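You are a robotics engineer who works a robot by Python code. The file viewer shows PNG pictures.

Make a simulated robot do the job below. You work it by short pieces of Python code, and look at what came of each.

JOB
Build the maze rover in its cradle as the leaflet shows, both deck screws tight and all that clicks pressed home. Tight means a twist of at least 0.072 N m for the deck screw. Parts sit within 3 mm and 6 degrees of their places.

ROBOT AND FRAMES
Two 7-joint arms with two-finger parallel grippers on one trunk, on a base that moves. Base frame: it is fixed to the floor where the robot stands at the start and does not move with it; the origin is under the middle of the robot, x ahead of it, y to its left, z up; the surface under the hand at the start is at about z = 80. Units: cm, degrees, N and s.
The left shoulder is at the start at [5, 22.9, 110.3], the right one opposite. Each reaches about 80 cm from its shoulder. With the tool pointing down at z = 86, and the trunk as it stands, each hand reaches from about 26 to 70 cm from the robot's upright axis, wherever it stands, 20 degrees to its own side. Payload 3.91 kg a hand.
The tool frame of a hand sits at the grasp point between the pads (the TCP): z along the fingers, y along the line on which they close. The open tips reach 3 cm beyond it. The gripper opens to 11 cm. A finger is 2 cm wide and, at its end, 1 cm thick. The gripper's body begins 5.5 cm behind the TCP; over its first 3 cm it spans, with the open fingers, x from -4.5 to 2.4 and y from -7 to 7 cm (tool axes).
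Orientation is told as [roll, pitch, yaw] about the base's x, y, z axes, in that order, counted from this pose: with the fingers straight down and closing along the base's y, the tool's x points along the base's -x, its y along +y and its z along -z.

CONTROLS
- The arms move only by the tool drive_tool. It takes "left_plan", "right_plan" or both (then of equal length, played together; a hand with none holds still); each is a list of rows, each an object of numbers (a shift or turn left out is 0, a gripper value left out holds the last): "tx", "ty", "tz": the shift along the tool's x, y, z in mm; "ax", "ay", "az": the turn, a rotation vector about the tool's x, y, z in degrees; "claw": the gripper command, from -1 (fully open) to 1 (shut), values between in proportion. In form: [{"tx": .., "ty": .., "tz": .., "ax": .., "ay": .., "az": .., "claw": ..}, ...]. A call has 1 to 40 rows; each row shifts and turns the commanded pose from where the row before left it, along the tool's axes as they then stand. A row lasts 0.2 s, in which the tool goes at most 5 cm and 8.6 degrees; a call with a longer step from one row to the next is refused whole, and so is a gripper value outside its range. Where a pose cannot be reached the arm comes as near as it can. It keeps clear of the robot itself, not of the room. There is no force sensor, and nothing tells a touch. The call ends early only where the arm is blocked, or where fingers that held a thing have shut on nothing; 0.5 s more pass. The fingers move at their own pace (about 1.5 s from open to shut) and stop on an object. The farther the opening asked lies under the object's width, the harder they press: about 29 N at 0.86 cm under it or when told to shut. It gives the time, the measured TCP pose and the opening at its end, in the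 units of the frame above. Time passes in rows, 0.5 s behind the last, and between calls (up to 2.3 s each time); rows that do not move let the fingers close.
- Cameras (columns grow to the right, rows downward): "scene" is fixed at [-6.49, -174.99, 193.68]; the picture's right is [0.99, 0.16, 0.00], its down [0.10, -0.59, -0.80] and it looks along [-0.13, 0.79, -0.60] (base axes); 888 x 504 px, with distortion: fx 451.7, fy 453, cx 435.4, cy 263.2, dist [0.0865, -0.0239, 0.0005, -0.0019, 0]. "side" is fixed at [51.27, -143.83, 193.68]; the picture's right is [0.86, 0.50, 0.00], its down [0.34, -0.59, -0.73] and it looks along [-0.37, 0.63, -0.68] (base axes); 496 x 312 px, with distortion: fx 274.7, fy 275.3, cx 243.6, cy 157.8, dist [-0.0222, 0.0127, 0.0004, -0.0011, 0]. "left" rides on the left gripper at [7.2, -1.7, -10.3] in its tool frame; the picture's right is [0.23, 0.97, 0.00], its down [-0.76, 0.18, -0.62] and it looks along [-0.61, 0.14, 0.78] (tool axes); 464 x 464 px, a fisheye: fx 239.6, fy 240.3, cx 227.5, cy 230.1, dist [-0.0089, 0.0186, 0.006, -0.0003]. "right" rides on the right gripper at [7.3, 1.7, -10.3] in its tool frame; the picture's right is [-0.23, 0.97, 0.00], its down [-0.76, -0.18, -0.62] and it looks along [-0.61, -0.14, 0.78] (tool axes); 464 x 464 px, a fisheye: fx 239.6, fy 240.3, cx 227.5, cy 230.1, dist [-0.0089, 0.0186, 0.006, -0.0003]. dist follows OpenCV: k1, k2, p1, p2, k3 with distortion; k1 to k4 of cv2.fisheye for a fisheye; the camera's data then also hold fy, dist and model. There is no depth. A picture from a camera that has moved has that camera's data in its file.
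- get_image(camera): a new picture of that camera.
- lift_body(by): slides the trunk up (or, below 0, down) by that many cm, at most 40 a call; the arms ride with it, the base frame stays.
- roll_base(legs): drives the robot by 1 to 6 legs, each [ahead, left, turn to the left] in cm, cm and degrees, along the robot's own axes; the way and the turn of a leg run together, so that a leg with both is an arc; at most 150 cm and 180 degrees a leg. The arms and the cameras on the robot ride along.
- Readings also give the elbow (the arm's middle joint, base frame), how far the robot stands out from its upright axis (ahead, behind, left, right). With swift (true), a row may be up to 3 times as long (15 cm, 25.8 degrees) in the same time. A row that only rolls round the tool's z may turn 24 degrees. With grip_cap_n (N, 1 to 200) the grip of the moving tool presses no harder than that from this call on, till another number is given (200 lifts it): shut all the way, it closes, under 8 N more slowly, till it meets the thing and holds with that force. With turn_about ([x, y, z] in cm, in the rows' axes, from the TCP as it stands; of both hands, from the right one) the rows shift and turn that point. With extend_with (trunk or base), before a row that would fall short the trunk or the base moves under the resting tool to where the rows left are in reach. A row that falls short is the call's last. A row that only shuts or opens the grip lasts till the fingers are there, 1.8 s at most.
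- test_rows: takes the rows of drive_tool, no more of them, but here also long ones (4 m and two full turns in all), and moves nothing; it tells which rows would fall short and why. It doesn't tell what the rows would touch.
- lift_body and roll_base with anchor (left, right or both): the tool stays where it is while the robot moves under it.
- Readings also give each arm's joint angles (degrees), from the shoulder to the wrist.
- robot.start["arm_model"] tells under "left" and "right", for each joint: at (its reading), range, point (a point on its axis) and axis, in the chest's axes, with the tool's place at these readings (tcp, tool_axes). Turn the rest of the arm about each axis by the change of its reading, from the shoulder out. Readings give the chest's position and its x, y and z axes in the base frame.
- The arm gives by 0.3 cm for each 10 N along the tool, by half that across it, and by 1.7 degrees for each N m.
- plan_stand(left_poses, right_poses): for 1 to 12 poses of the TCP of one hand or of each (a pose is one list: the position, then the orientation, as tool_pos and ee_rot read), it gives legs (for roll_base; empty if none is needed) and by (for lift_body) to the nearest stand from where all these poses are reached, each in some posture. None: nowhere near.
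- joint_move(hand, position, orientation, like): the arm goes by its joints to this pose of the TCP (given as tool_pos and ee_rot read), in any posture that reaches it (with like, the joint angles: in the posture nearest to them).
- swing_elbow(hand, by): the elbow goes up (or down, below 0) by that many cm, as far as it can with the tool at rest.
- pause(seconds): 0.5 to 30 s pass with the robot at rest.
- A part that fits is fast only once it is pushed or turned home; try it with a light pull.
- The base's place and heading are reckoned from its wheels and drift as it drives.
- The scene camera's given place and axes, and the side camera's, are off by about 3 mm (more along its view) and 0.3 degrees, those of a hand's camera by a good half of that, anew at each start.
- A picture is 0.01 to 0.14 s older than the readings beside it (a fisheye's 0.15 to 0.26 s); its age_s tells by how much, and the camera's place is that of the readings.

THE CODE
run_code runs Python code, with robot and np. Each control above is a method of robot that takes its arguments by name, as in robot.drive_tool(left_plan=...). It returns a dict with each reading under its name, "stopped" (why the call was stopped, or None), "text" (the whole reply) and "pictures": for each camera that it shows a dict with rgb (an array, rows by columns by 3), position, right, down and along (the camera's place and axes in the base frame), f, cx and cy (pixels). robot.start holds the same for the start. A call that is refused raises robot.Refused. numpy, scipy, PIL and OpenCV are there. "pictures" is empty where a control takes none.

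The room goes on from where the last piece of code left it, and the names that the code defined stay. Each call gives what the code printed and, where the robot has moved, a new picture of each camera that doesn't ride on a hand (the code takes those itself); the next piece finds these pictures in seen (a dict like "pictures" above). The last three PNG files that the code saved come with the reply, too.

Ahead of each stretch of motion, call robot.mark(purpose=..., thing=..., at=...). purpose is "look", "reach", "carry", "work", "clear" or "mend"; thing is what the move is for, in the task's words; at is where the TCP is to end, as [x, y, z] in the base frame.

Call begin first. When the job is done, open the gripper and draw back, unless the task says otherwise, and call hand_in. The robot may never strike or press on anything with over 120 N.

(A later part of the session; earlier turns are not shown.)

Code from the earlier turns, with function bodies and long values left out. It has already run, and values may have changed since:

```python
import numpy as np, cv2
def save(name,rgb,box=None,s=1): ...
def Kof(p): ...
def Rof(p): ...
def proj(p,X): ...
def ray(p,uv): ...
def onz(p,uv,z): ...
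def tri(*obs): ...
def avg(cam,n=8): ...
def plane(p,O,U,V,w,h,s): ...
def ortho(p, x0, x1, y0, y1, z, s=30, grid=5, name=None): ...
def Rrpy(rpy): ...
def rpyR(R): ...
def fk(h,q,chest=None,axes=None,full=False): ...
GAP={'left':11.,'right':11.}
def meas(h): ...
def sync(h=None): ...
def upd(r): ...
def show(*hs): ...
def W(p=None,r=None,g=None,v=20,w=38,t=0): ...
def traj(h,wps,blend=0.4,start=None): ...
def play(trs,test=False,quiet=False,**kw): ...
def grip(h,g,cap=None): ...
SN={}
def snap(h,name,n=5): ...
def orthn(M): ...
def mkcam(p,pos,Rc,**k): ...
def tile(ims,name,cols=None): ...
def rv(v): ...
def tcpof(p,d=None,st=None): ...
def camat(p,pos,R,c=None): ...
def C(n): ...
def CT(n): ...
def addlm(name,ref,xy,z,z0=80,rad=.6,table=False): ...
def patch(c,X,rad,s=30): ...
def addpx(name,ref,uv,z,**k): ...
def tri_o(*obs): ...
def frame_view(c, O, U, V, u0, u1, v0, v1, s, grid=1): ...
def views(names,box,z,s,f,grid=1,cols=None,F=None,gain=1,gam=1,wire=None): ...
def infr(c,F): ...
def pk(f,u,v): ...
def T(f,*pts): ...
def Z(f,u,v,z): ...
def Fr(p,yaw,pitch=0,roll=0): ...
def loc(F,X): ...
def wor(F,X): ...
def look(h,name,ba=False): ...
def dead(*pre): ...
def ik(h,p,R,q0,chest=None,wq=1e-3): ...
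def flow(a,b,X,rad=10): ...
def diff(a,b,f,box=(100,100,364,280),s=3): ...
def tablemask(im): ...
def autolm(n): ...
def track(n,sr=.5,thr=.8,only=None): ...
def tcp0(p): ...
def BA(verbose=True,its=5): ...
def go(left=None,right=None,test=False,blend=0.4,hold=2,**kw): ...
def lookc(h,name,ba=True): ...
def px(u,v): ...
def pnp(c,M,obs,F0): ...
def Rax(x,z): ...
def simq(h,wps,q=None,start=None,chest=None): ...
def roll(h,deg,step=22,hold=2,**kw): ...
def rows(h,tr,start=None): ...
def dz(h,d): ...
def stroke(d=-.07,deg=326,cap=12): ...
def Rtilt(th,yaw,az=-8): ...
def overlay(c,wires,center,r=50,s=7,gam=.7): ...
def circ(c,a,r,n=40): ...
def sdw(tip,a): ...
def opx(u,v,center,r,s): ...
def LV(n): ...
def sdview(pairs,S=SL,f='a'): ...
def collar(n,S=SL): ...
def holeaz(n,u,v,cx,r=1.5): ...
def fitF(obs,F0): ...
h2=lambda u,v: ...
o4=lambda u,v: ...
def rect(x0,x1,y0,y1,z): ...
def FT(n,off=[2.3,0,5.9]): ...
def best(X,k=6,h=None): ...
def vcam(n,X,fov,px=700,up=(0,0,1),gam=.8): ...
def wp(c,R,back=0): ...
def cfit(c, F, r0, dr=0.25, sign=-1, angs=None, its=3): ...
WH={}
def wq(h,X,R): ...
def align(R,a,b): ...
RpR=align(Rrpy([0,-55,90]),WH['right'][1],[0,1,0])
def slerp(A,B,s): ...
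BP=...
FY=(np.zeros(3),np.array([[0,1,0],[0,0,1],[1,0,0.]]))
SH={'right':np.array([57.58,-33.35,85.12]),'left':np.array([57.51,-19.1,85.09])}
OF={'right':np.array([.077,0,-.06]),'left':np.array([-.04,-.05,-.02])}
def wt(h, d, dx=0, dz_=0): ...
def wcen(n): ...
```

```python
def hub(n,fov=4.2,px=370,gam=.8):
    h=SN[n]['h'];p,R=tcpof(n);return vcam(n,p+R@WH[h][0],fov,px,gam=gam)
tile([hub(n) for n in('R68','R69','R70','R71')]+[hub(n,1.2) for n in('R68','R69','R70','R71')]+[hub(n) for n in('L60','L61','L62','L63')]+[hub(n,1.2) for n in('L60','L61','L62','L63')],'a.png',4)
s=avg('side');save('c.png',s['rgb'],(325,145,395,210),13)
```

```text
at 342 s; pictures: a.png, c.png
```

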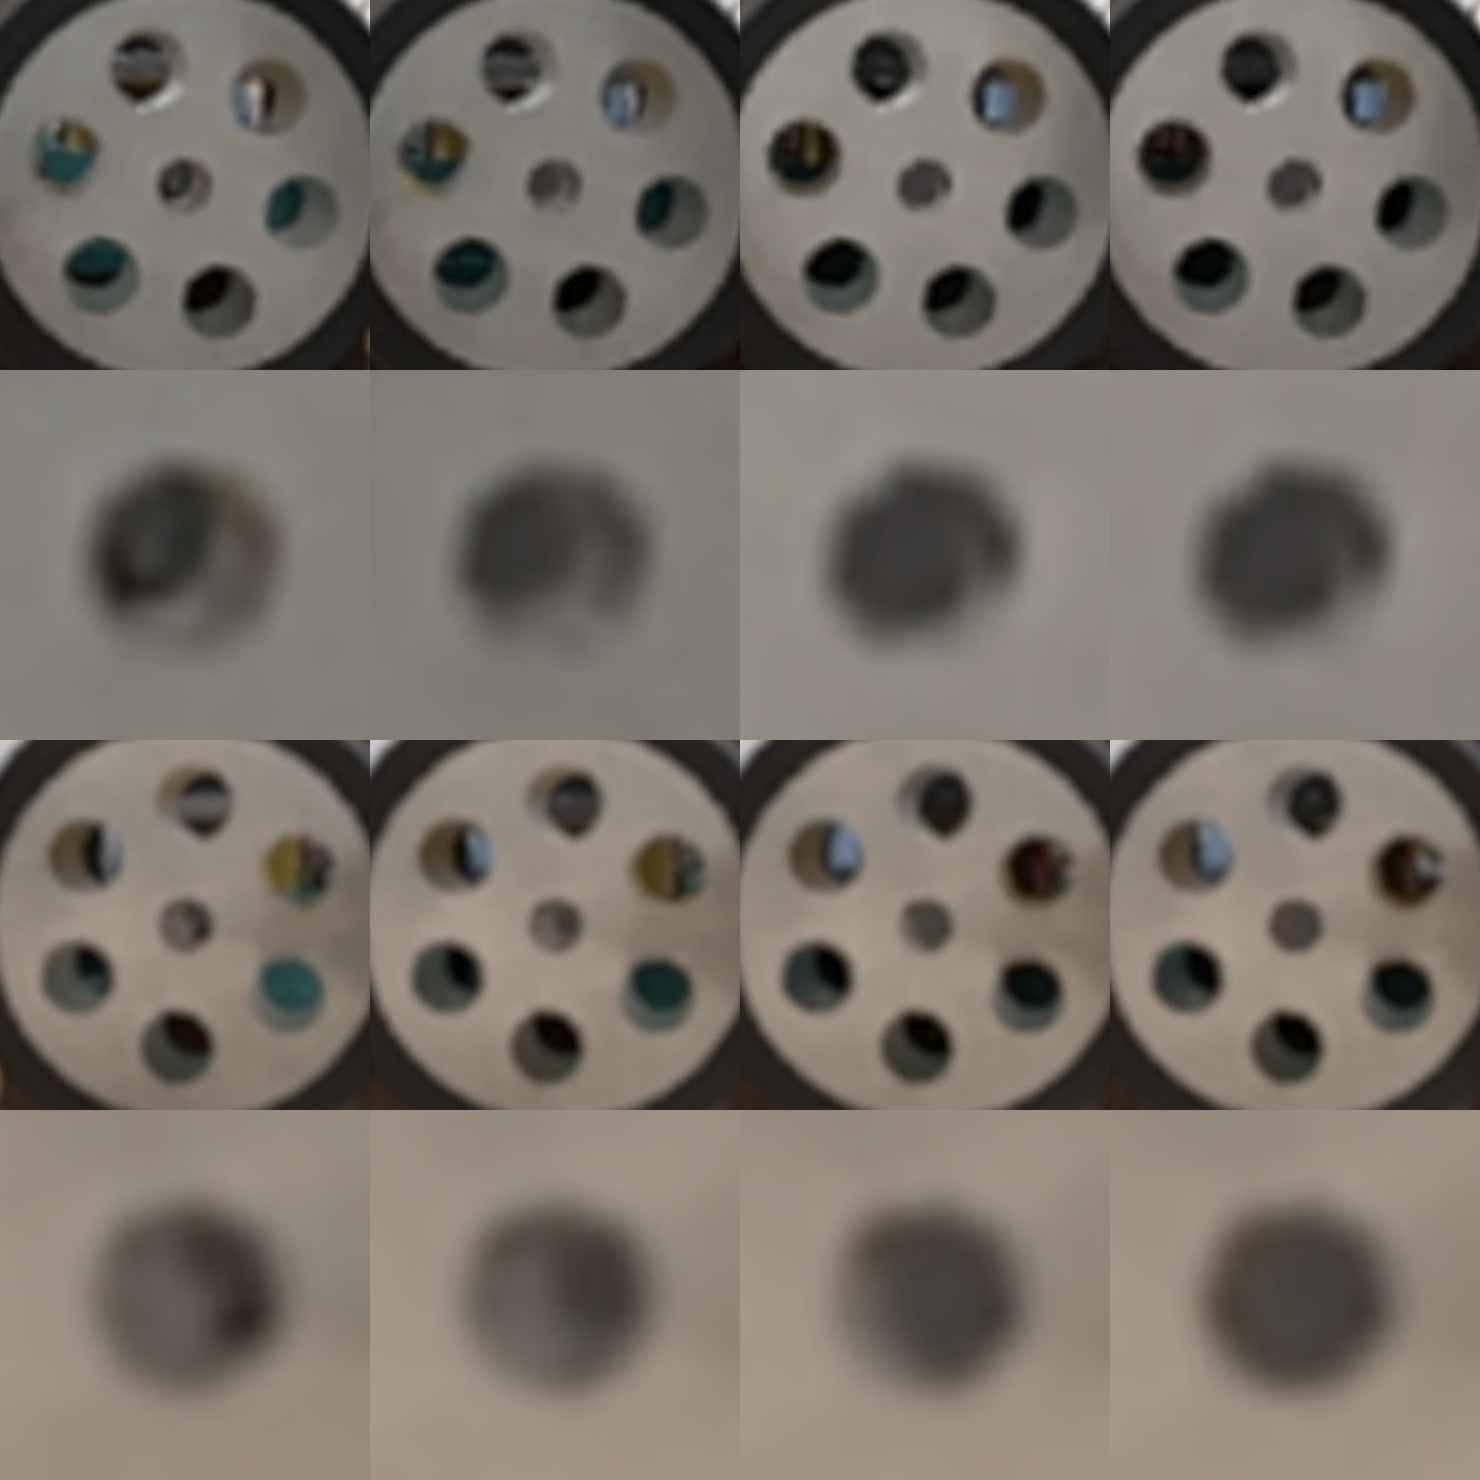

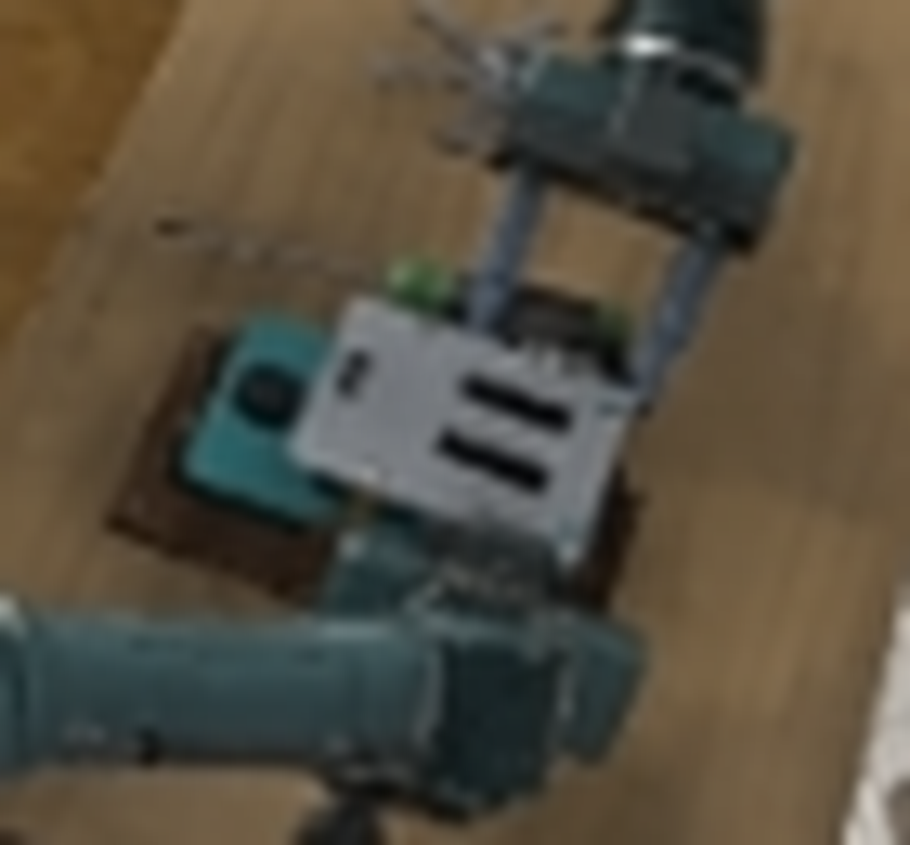

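```python
go(left=[W(wt('left',1.05),v=1)],right=[W(wt('right',1.12),v=1)],hold=3)
lookc('right','R72');lookc('left','L64')
print(wcen('R72')-SH['right'],wcen('L64')-SH['left'])
diff('R70','R72','b',(90,70,400,300),2.4);diff('L62','L64','c',(60,70,370,300),2.4)
views(['R70','R72'],(79.5,88,44,63),-31.6,75,'a',F=FY,gam=.6,grid=1,cols=1)
```

```text
left pos [ 57.5  -17.11  86.33] rot [0.1, -55.1, -89.9] gap 5.61 err [-0.122 -0.21  -0.096] [ 0.118 -0.057 -0.091] q [ 65.  42. -79.  94. -63.  47. 120.]
right pos [ 57.63 -35.33  86.11] rot [-0.1, -55.0, 90.3] gap 5.64 err [ 0.032  0.152 -0.157] [ 0.052 -0.057  0.173] q [ 76.  53. -94.  92. 137. -48. -79.]
t 344.1 chest [9.76, -21.97, 110.23] base [9.75, -22.04, -0.1]
R72 3 med 0.12 BA-cmd [ 0.037  0.088 -0.078] [ 0.001  0.014 -0.009] []
R72 tcp [ 57.635 -35.394  86.188] [ -0.139 -54.98   90.442]
L64 1 med 0.04 BA-cmd [-0.036 -0.146  0.018] [ 0.008 -0.013 -0.009] []
L64 tcp [ 57.585 -17.046  86.444] [  0.222 -55.145 -90.022]
[0.015 1.208 0.023] [ 0.065 -1.144  0.084]
at 344 s; pictures: scene, side, b.png, c.png, a.png
```

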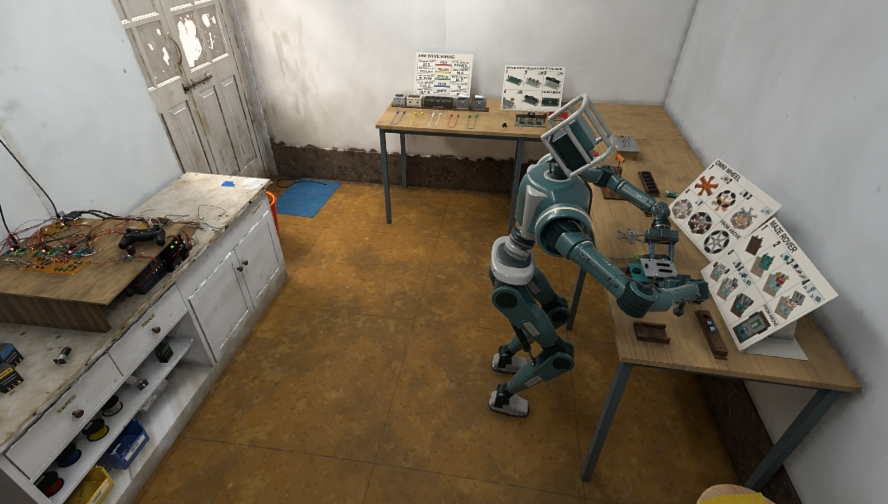

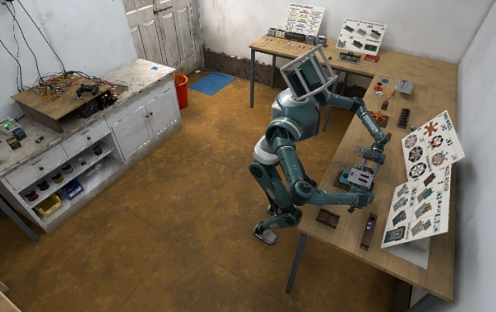

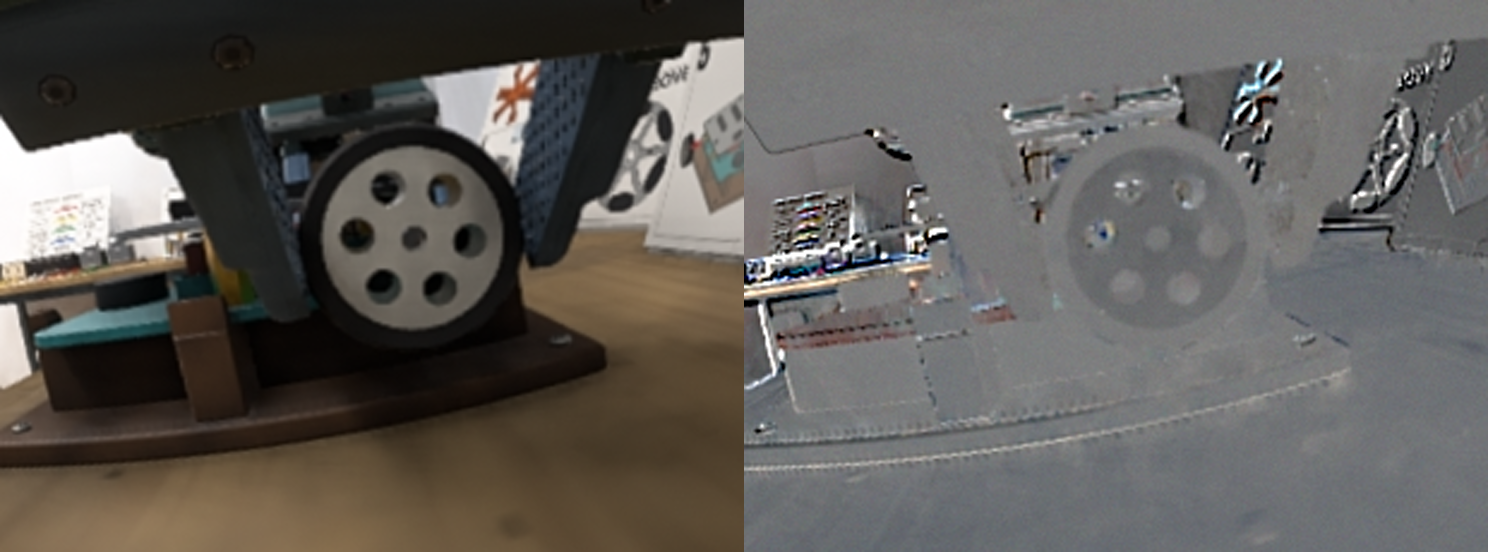

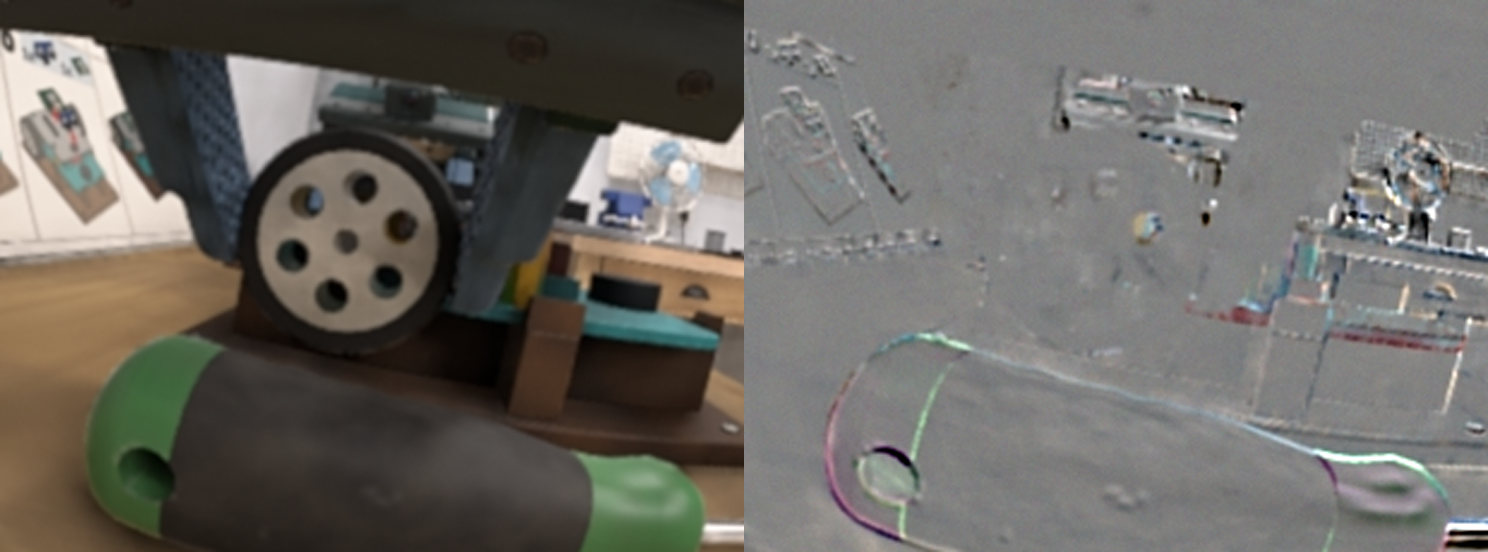

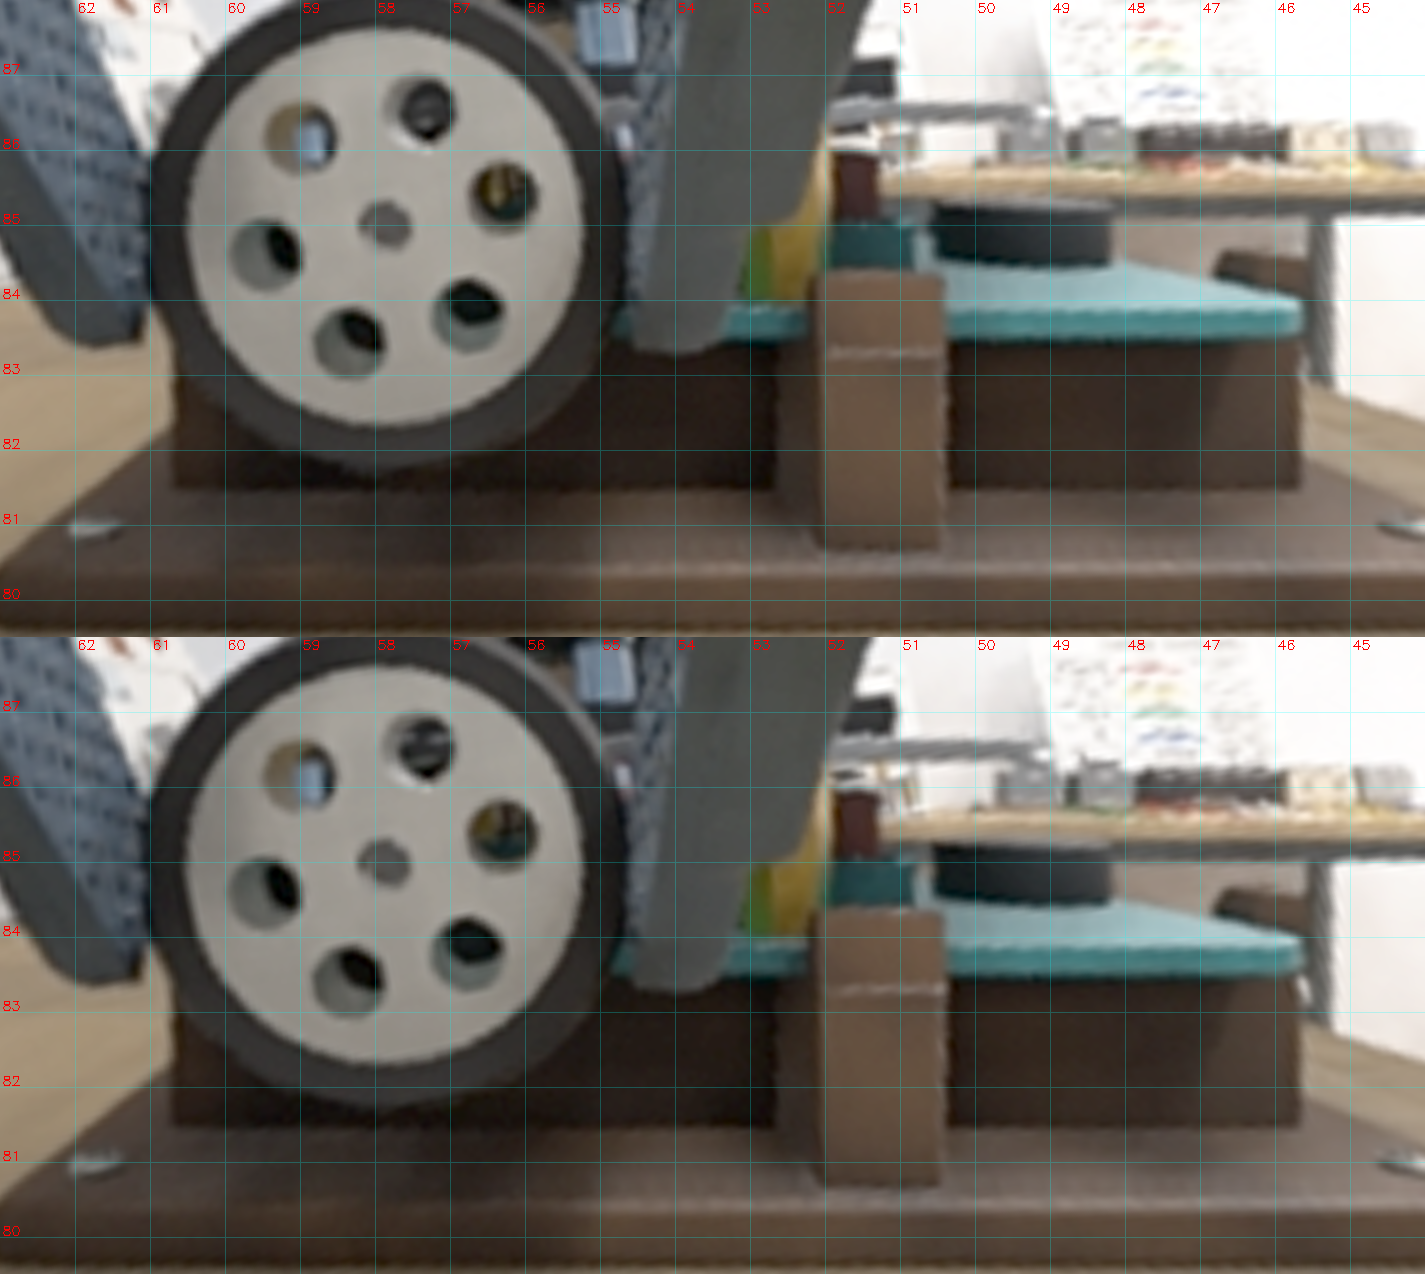

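```python
go(left=[W(wt('left',.92),v=1)],right=[W(wt('right',.99),v=1)],hold=3)
lookc('right','R73');lookc('left','L65')
print(wcen('R73')-SH['right'],wcen('L65')-SH['left'])
diff('R72','R73','b',(90,70,400,300),2.4);diff('L64','L65','c',(60,70,370,300),2.4)
```

```text
left pos [ 57.47 -17.09  86.32] rot [0.1, -55.3, -89.7] gap 5.61 err [-0.152 -0.32  -0.106] [-0.082 -0.058  0.109] q [ 65.  42. -79.  94. -63.  47. 120.]
right pos [ 57.66 -35.34  86.15] rot [-0.1, -55.1, 90.4] gap 5.64 err [ 0.062  0.272 -0.117] [ 0.152 -0.057  0.273] q [ 76.  53. -94.  92. 137. -49. -79.]
t 345.4 chest [9.77, -21.99, 110.23] base [9.75, -22.04, -0.1]
R73 3 med 0.10 BA-cmd [ 0.042  0.181 -0.096] [ 0.003  0.016 -0.009] []
R73 tcp [ 57.64  -35.431  86.171] [ -0.115 -55.07   90.488]
L65 2 med 0.42 BA-cmd [-0.089 -0.269 -0.01 ] [ 0.041  0.001 -0.136] []
L65 tcp [ 57.533 -17.04   86.415] [  0.18  -55.284 -89.961]
[0.017 1.174 0.012] [ 0.013 -1.141  0.063]
at 345 s; pictures: scene, side, b.png, c.png
```

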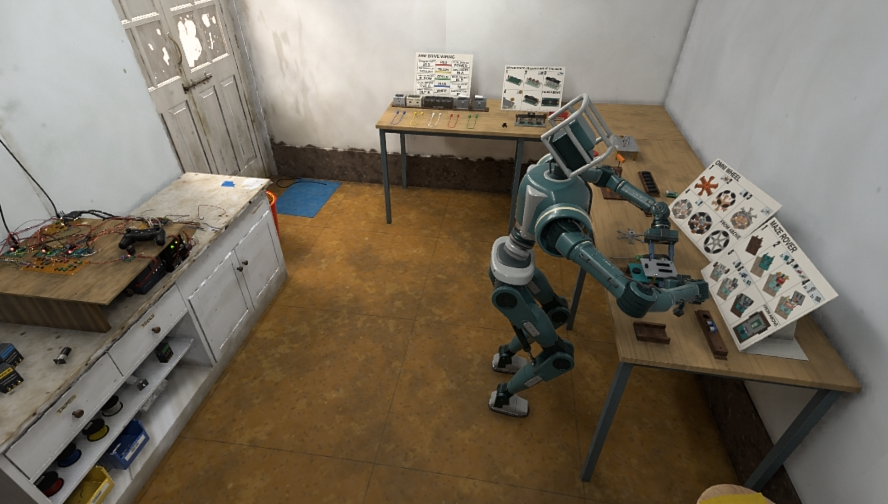

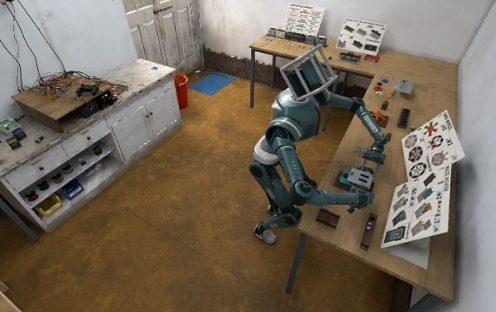

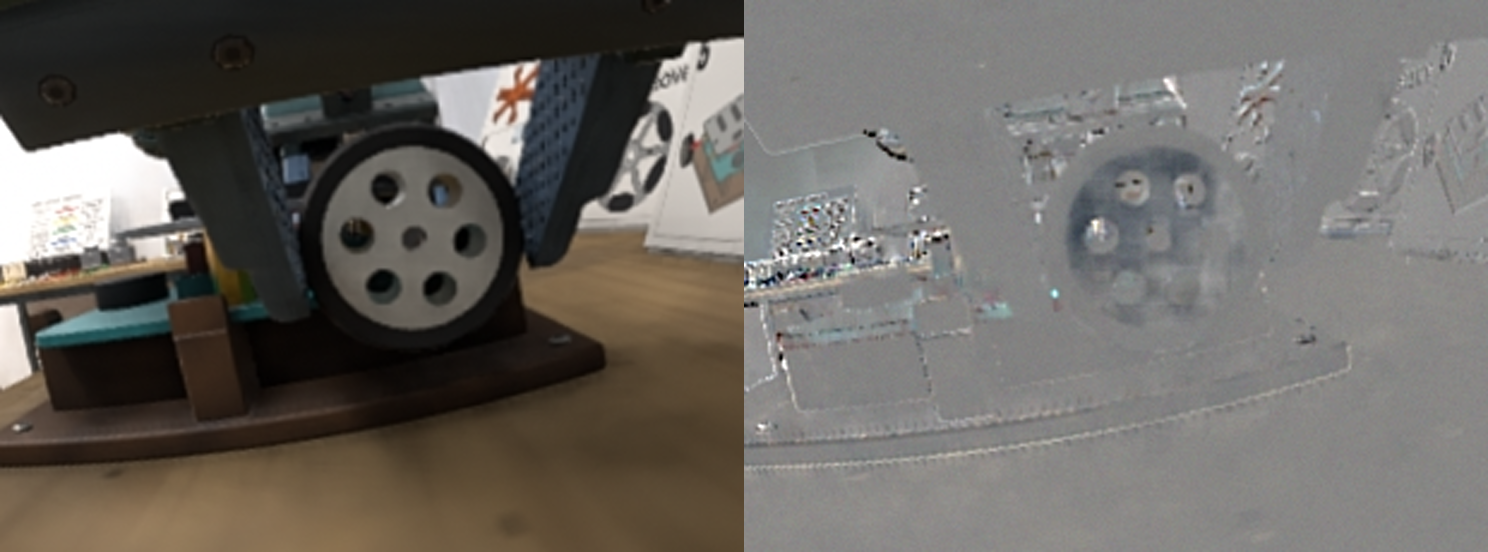

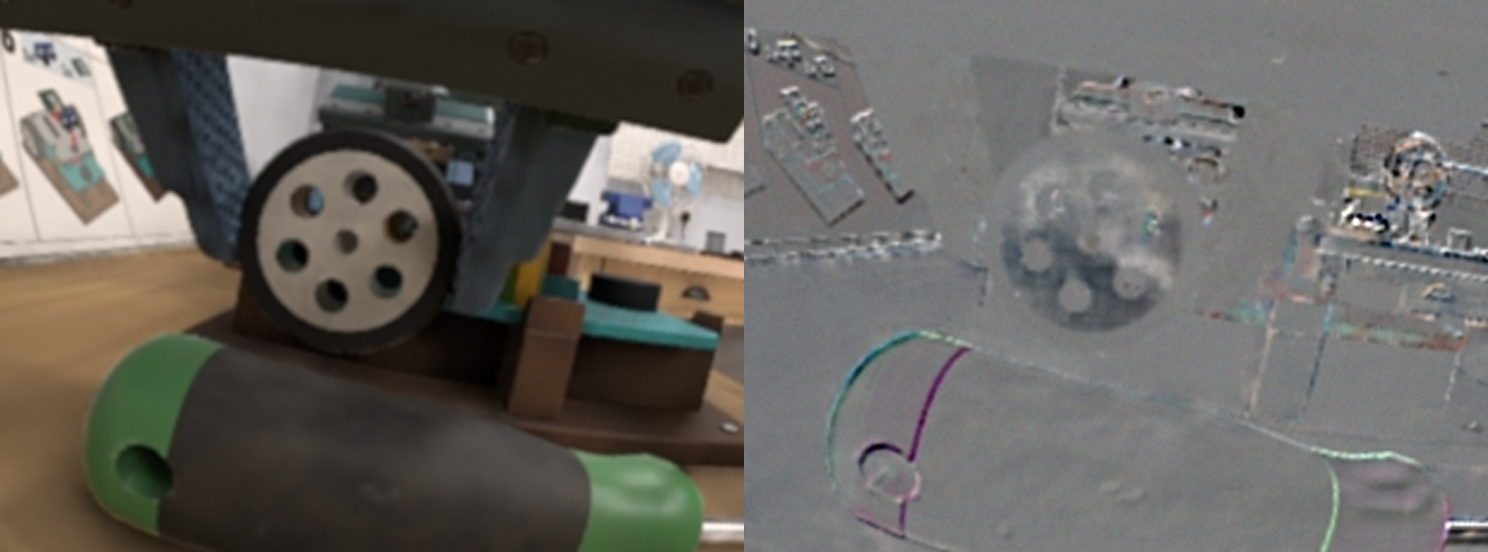

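```python
b=best([66.2,-52,83.6],12);print(b)
tile([vcam(n,[66.0,-52,83.4],8,490) for _,n,_ in b[:6]],'a.png',3)
tile([vcam('R2',[78,-32,89],14,740),vcam('L59',[78,-32,89],14,740),vcam('R2',[76,-50,86],18,740),vcam('L59',[76,-44,86],14,740)],'b.png',2)
```

```text
[(np.float64(15.9), 'R5', array([136., 214.])), (np.float64(17.4), 'R10', array([70., 78.])), (np.float64(17.6), 'R25', array([248., 253.])), (np.float64(18.9), 'R24', array([245., 235.])), (np.float64(23.1), 'R4', array([166., 163.])), (np.float64(25.5), 'R3', array([170., 170.])), (np.float64(38.1), 'R1', array([235., 229.])), (np.float64(40.4), 'R44', array([63., 72.])), (np.float64(41.5), 'R53', array([ 68., 155.])), (np.float64(43.8), 'R54', array([119., 226.])), (np.float64(47.7), 'R50', array([ 44., 181.])), (np.float64(48.6), 'R48', array([392., 207.]))]
at 345 s; pictures: a.png, b.png
```

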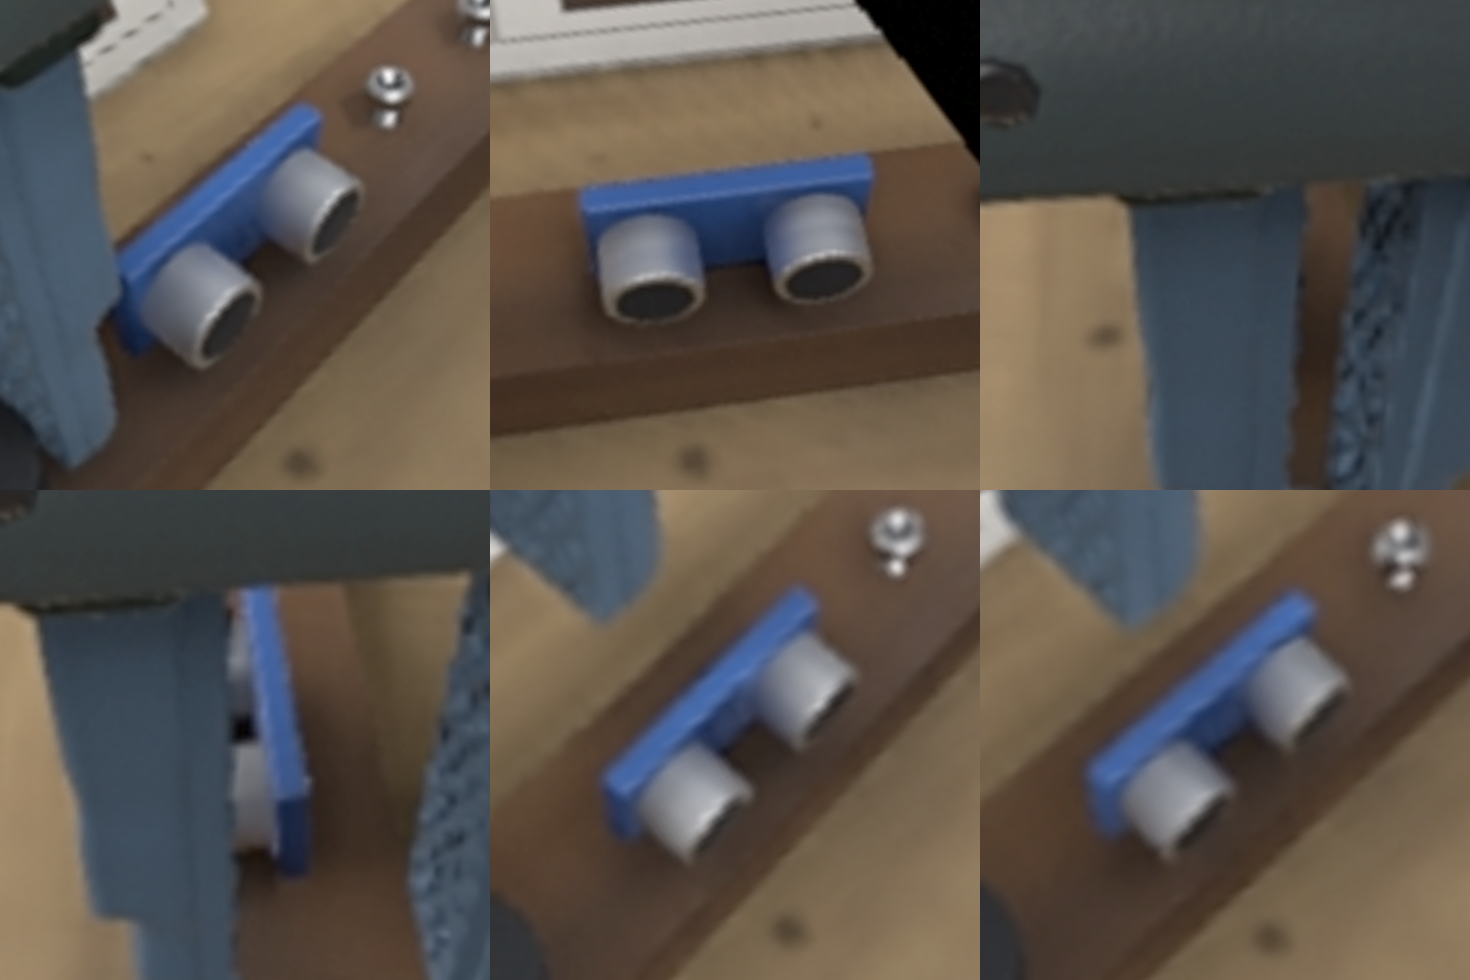

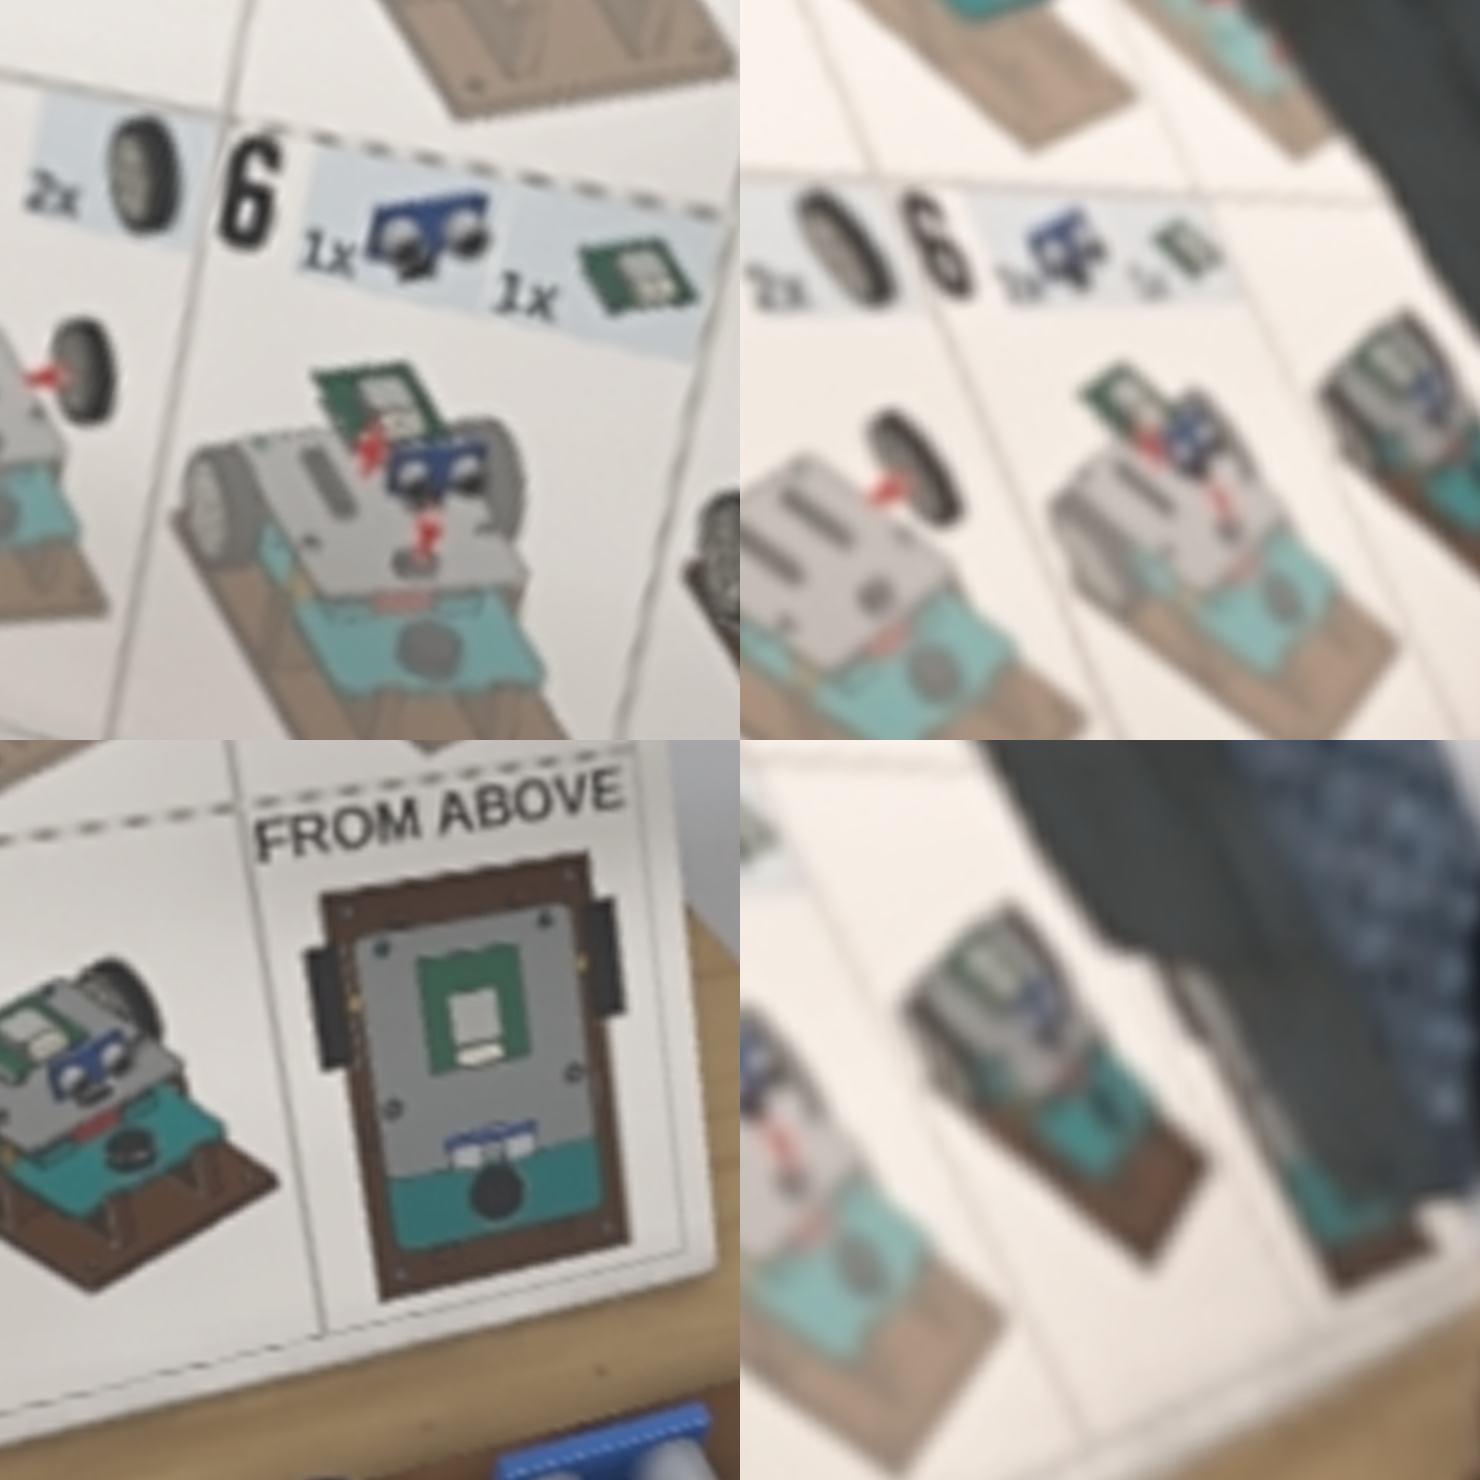

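```python
im=vcam('R2',[76,-50,86],18,740,gam=.55)
src=np.float32([[353,938-740],[568,902-740],[608,1212-740],[397,1251-740]]);S=45
dst=np.float32([[400-5.41*S,450-7.6*S],[400+5.41*S,450-7.6*S],[400+5.41*S,450+7.6*S],[400-5.41*S,450+7.6*S]])
o=cv2.warpPerspective(im,cv2.getPerspectiveTransform(src,dst),(800,900),flags=cv2.INTER_CUBIC)
for y in(5.87,7.67,-5.87,-7.67): cv2.line(o,(int(400+y*S),60),(int(400+y*S),130),(255,0,255),1)
save('a.png',o)
views(['R5','R10','R24'],(63.5,69,-55.5,-48.5),84.47,70,'b',gam=.7)
FX=(np.zeros(3),np.array([[0,0,-1],[0,1,0],[1,0,0.]]))
views(['R5','R10'],(81,86,-55.5,-48.5),-66.25,100,'c',gam=.6,F=FX)
```

```text
at 345 s; pictures: a.png, b.png, c.png
```

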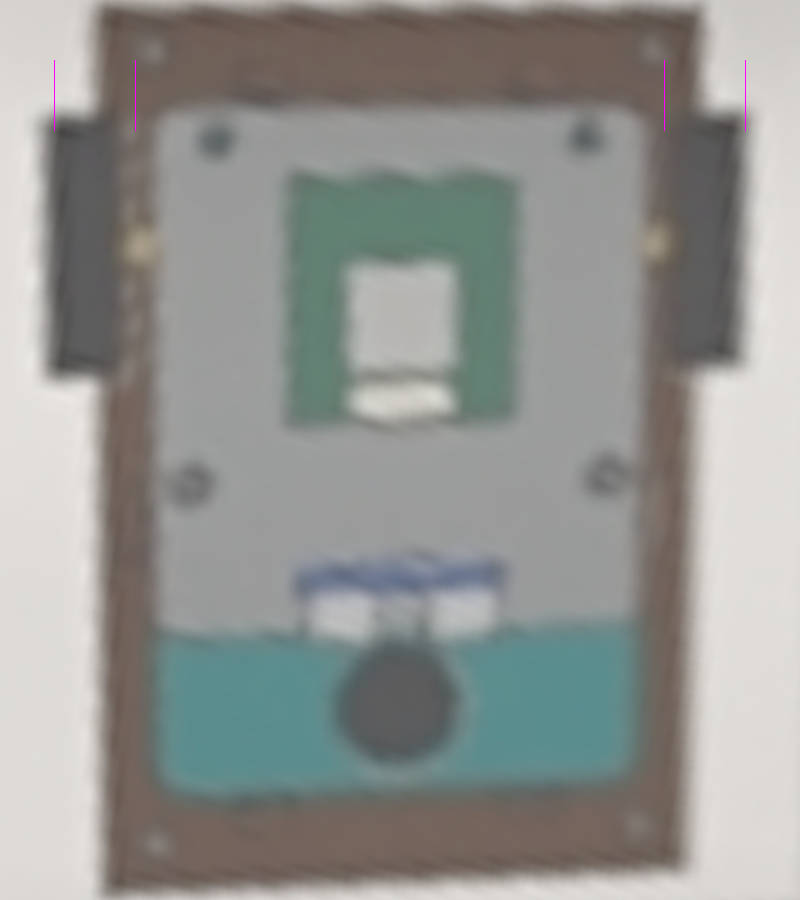

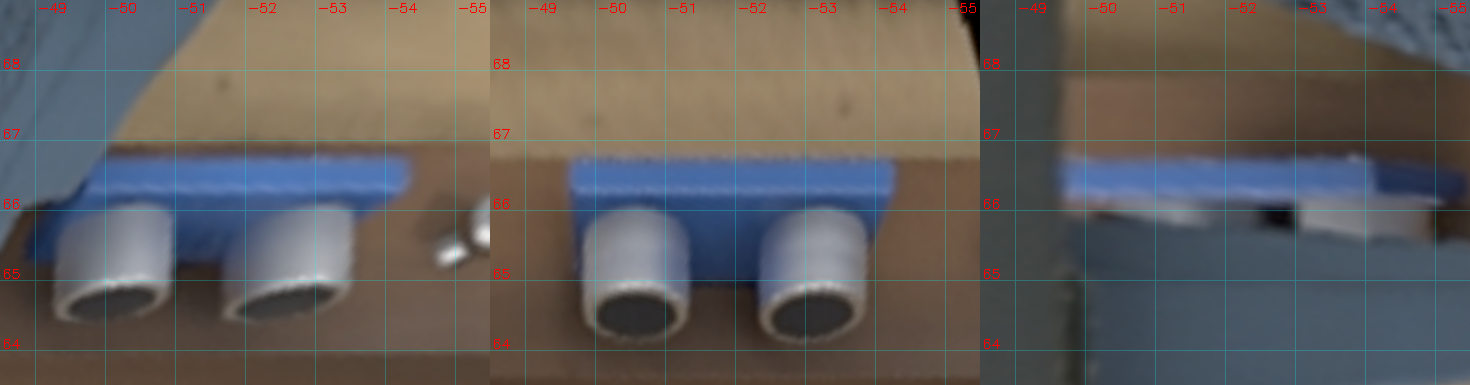

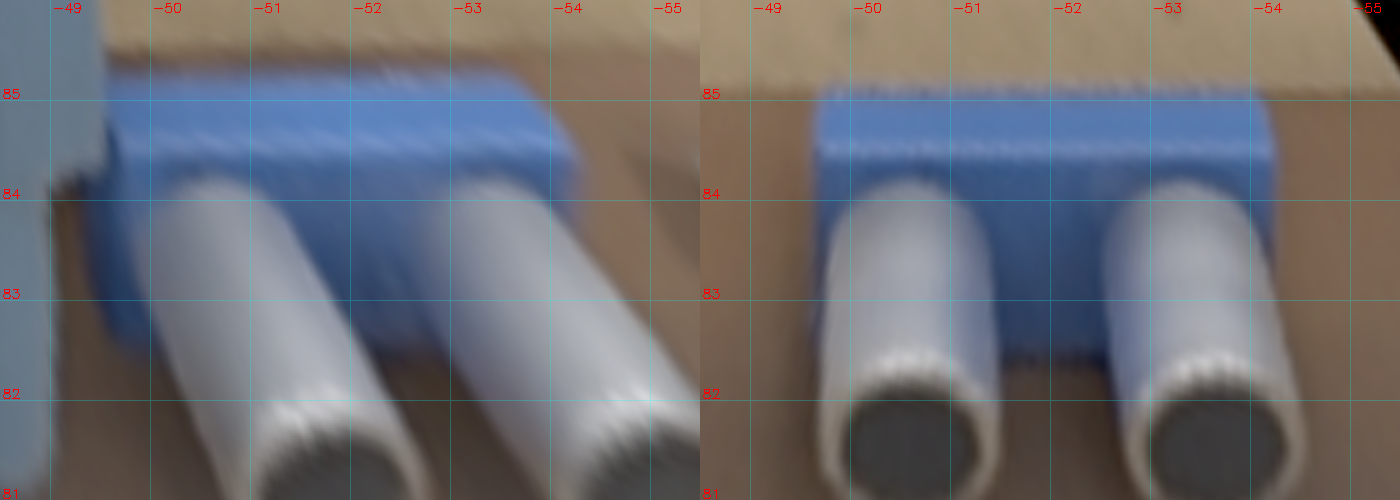

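```python
pS=np.array([66.42,-51.9,85.8]);R00=Rrpy([0,0,0])
p0=wt('right',1.24);q0=wt('left',1.17)
rw=[W(p0+[0,-2.8,1.5],v=7),W([61.5,-45,91],slerp(RpR,R00,.5),6.6),W(pS+[0,0,3.2],R00,6.2)]
lw=[W(q0+[0,2.8,1.5],v=7),W([52,-9,89.8],v=8)]
for p,R,g in traj('right',rw)[::2]:
    P=p+BP@R.T;lo=P[P[:,2].argmin()];print(np.round(p,1),'lowest',np.round(lo,1),'max x',np.round(P[P[:,0].argmax()],1))
go(left=lw,right=rw,test=True);simq('right',rw)
```

```text
[ 57.6 -35.9  86.4] lowest [ 61.5 -34.   83.9] max x [ 64.6 -46.3  90.8]
[ 57.7 -37.9  87.6] lowest [ 61.6 -36.1  85. ] max x [ 64.7 -39.9  94.4]
[ 58.6 -39.9  88.6] lowest [ 62.5 -39.1  85.6] max x [ 65.8 -42.5  95. ]
[ 59.7 -41.9  89.5] lowest [ 63.3 -42.2  86. ] max x [ 67.  -45.4  95.5]
[ 60.9 -43.9  90.5] lowest [ 63.9 -45.2  86.7] max x [ 67.9 -48.2  96. ]
[ 62.1 -45.9  90.7] lowest [ 64.4 -48.2  86.9] max x [ 68.8 -51.   96.1]
[ 63.6 -47.9  90.2] lowest [ 64.8 -51.   86.4] max x [ 69.6 -53.8  95.4]
[ 65.  -49.9  89.6] lowest [ 65.1 -53.5  86.1] max x [ 70.3 -56.4  94.9]
[ 66.2 -51.6  89.1] lowest [ 65.4 -55.5  86. ] max x [ 70.8 -58.6  94.5]
20 rows: every row is in reach
[ 57.598 -38.162  87.767] [ 77.  56. -93.  92. 138. -52. -80.] 0.0 [ 33. -70. 106.]
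[ 61.5 -45.   91. ] [ 101.   57. -109.   96.  112.  -54.  -12.] 0.01 [ 33. -70. 113.]
[ 66.42 -51.9   89.  ] [ 104.   39. -120.   70.  108.  -74.   26.] 0.01 [ 39. -63. 115.]
at 345 s; pictures: scene, side
```

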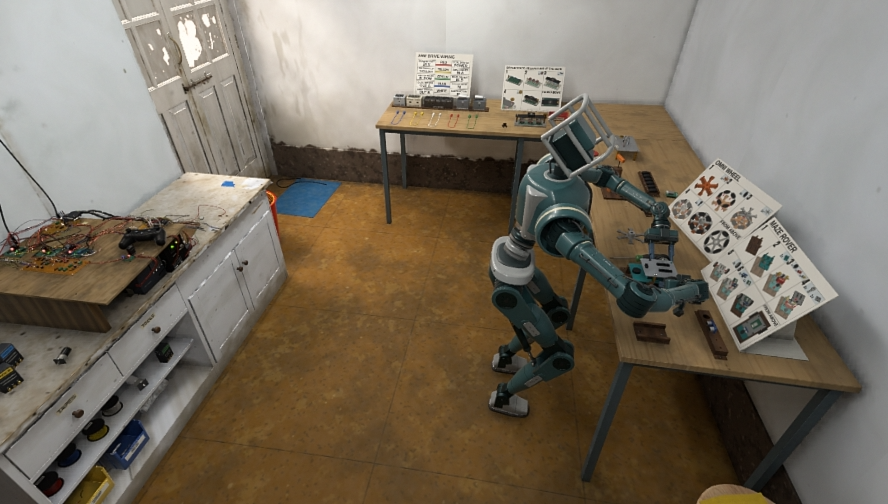

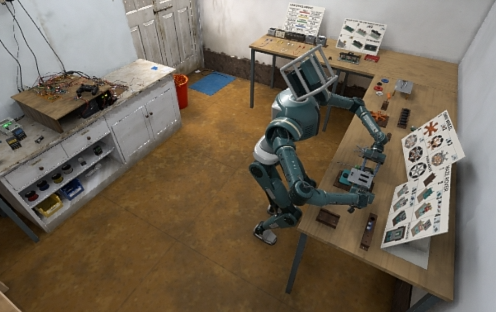

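```python
robot.mark(purpose='clear',thing='wheels',at=[52,-9,89.8])
go(left=[W(q0,t=.3)],right=[W(p0,t=.3)],hold=0,blend=.1)
cl=float(1-7/5.5);r=robot.drive_tool(left_plan=[{'claw':cl}],right_plan=[{'claw':cl}]);upd(r);GAP['left']=GAP['right']=7.;show()
robot.mark(purpose='reach',thing='sensor',at=[float(v) for v in pS])
go(left=lw,right=rw,hold=3)
look('right','R74',True);look('left','L66',True)
tile([cv2.resize(SN[n]['rgb'][0:300,60:400][::-1,::-1],None,fx=2.2,fy=2.2,interpolation=cv2.INTER_CUBIC) for n in('R74','L66')],'a.png',2)
views(['R74','R10'],(63.5,69,-55.5,-48.5),84.47,100,'b',gam=.7)
s=avg('side');s2=avg('scene');tile([cv2.resize(s['rgb'][150:205,325:390],None,fx=11,fy=11,interpolation=cv2.INTER_CUBIC),cv2.resize(s2['rgb'][235:310,610:700],None,fx=8,fy=8,interpolation=cv2.INTER_CUBIC)],'c.png')
```

```text
left pos [ 57.47 -17.1   86.32] rot [0.0, -55.2, -89.7] gap 5.61 err [-0.152 -0.08  -0.106] [ 0.018 -0.     0.027] q [ 65.  42. -79.  94. -63.  47. 120.]
right pos [ 57.66 -35.33  86.16] rot [-0.1, -54.9, 90.4] gap 5.64 err [ 0.062  0.032 -0.107] [-0.048 -0.058  0.274] q [ 76.  53. -94.  92. 137. -48. -79.]
t 345.9 chest [9.76, -21.98, 110.23] base [9.75, -22.04, -0.1]
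left pos [ 57.59 -17.15  86.42] rot [0.0, -55.2, -89.7] gap 7.02 err [-0.032 -0.13  -0.006] [ 0.018 -0.     0.027] q [ 65.  42. -79.  94. -64.  47. 121.]
right pos [ 57.72 -35.31  86.29] rot [-0.2, -55.0, 90.0] gap 7.01 err [0.122 0.052 0.023] [ 0.052 -0.115 -0.208] q [ 76.  53. -94.  92. 137. -48. -78.]
t 346.7 chest [9.77, -21.97, 110.23] base [9.75, -22.04, -0.1]
left pos [51.79 -9.13 89.8 ] rot [0.0, -55.2, -89.7] gap 7.02 err [-0.21 -0.13  0.  ] [ 0.018 -0.     0.027] q [ 64.  61. -76. 109. -58.  50. 118.]
right pos [ 66.53 -51.96  88.94] rot [0.1, 0.0, 0.3] gap 6.22 err [ 0.11 -0.06 -0.06] [0.1 0.  0.3] q [ 105.   38. -123.   70.  110.  -73.   25.]
t 351.0 chest [9.75, -22.05, 110.41] base [9.75, -22.04, -0.1]
R74 tracked 7
R74 7 med 0.22 BA-cmd [ 0.08  -0.096 -0.013] [-0.024 -0.001 -0.026] [('aR5_2', 1.3), ('aR5_3', 4.4)]
R74 tcp [ 66.5   -51.996  88.987] [ 0.088 -0.002  0.31 ] minus cmd [ 0.08  -0.096 -0.013]
L66 tracked 6
L66 6 med 0.18 BA-cmd [-0.138 -0.052  0.019] [ 0.015  0.012 -0.051] [('cs0', 1.2)]
L66 tcp [51.862 -9.052 89.819] [  0.161 -55.142 -89.912] minus cmd [-0.138 -0.052  0.019]
at 351 s; pictures: scene, side, a.png, b.png, c.png
```

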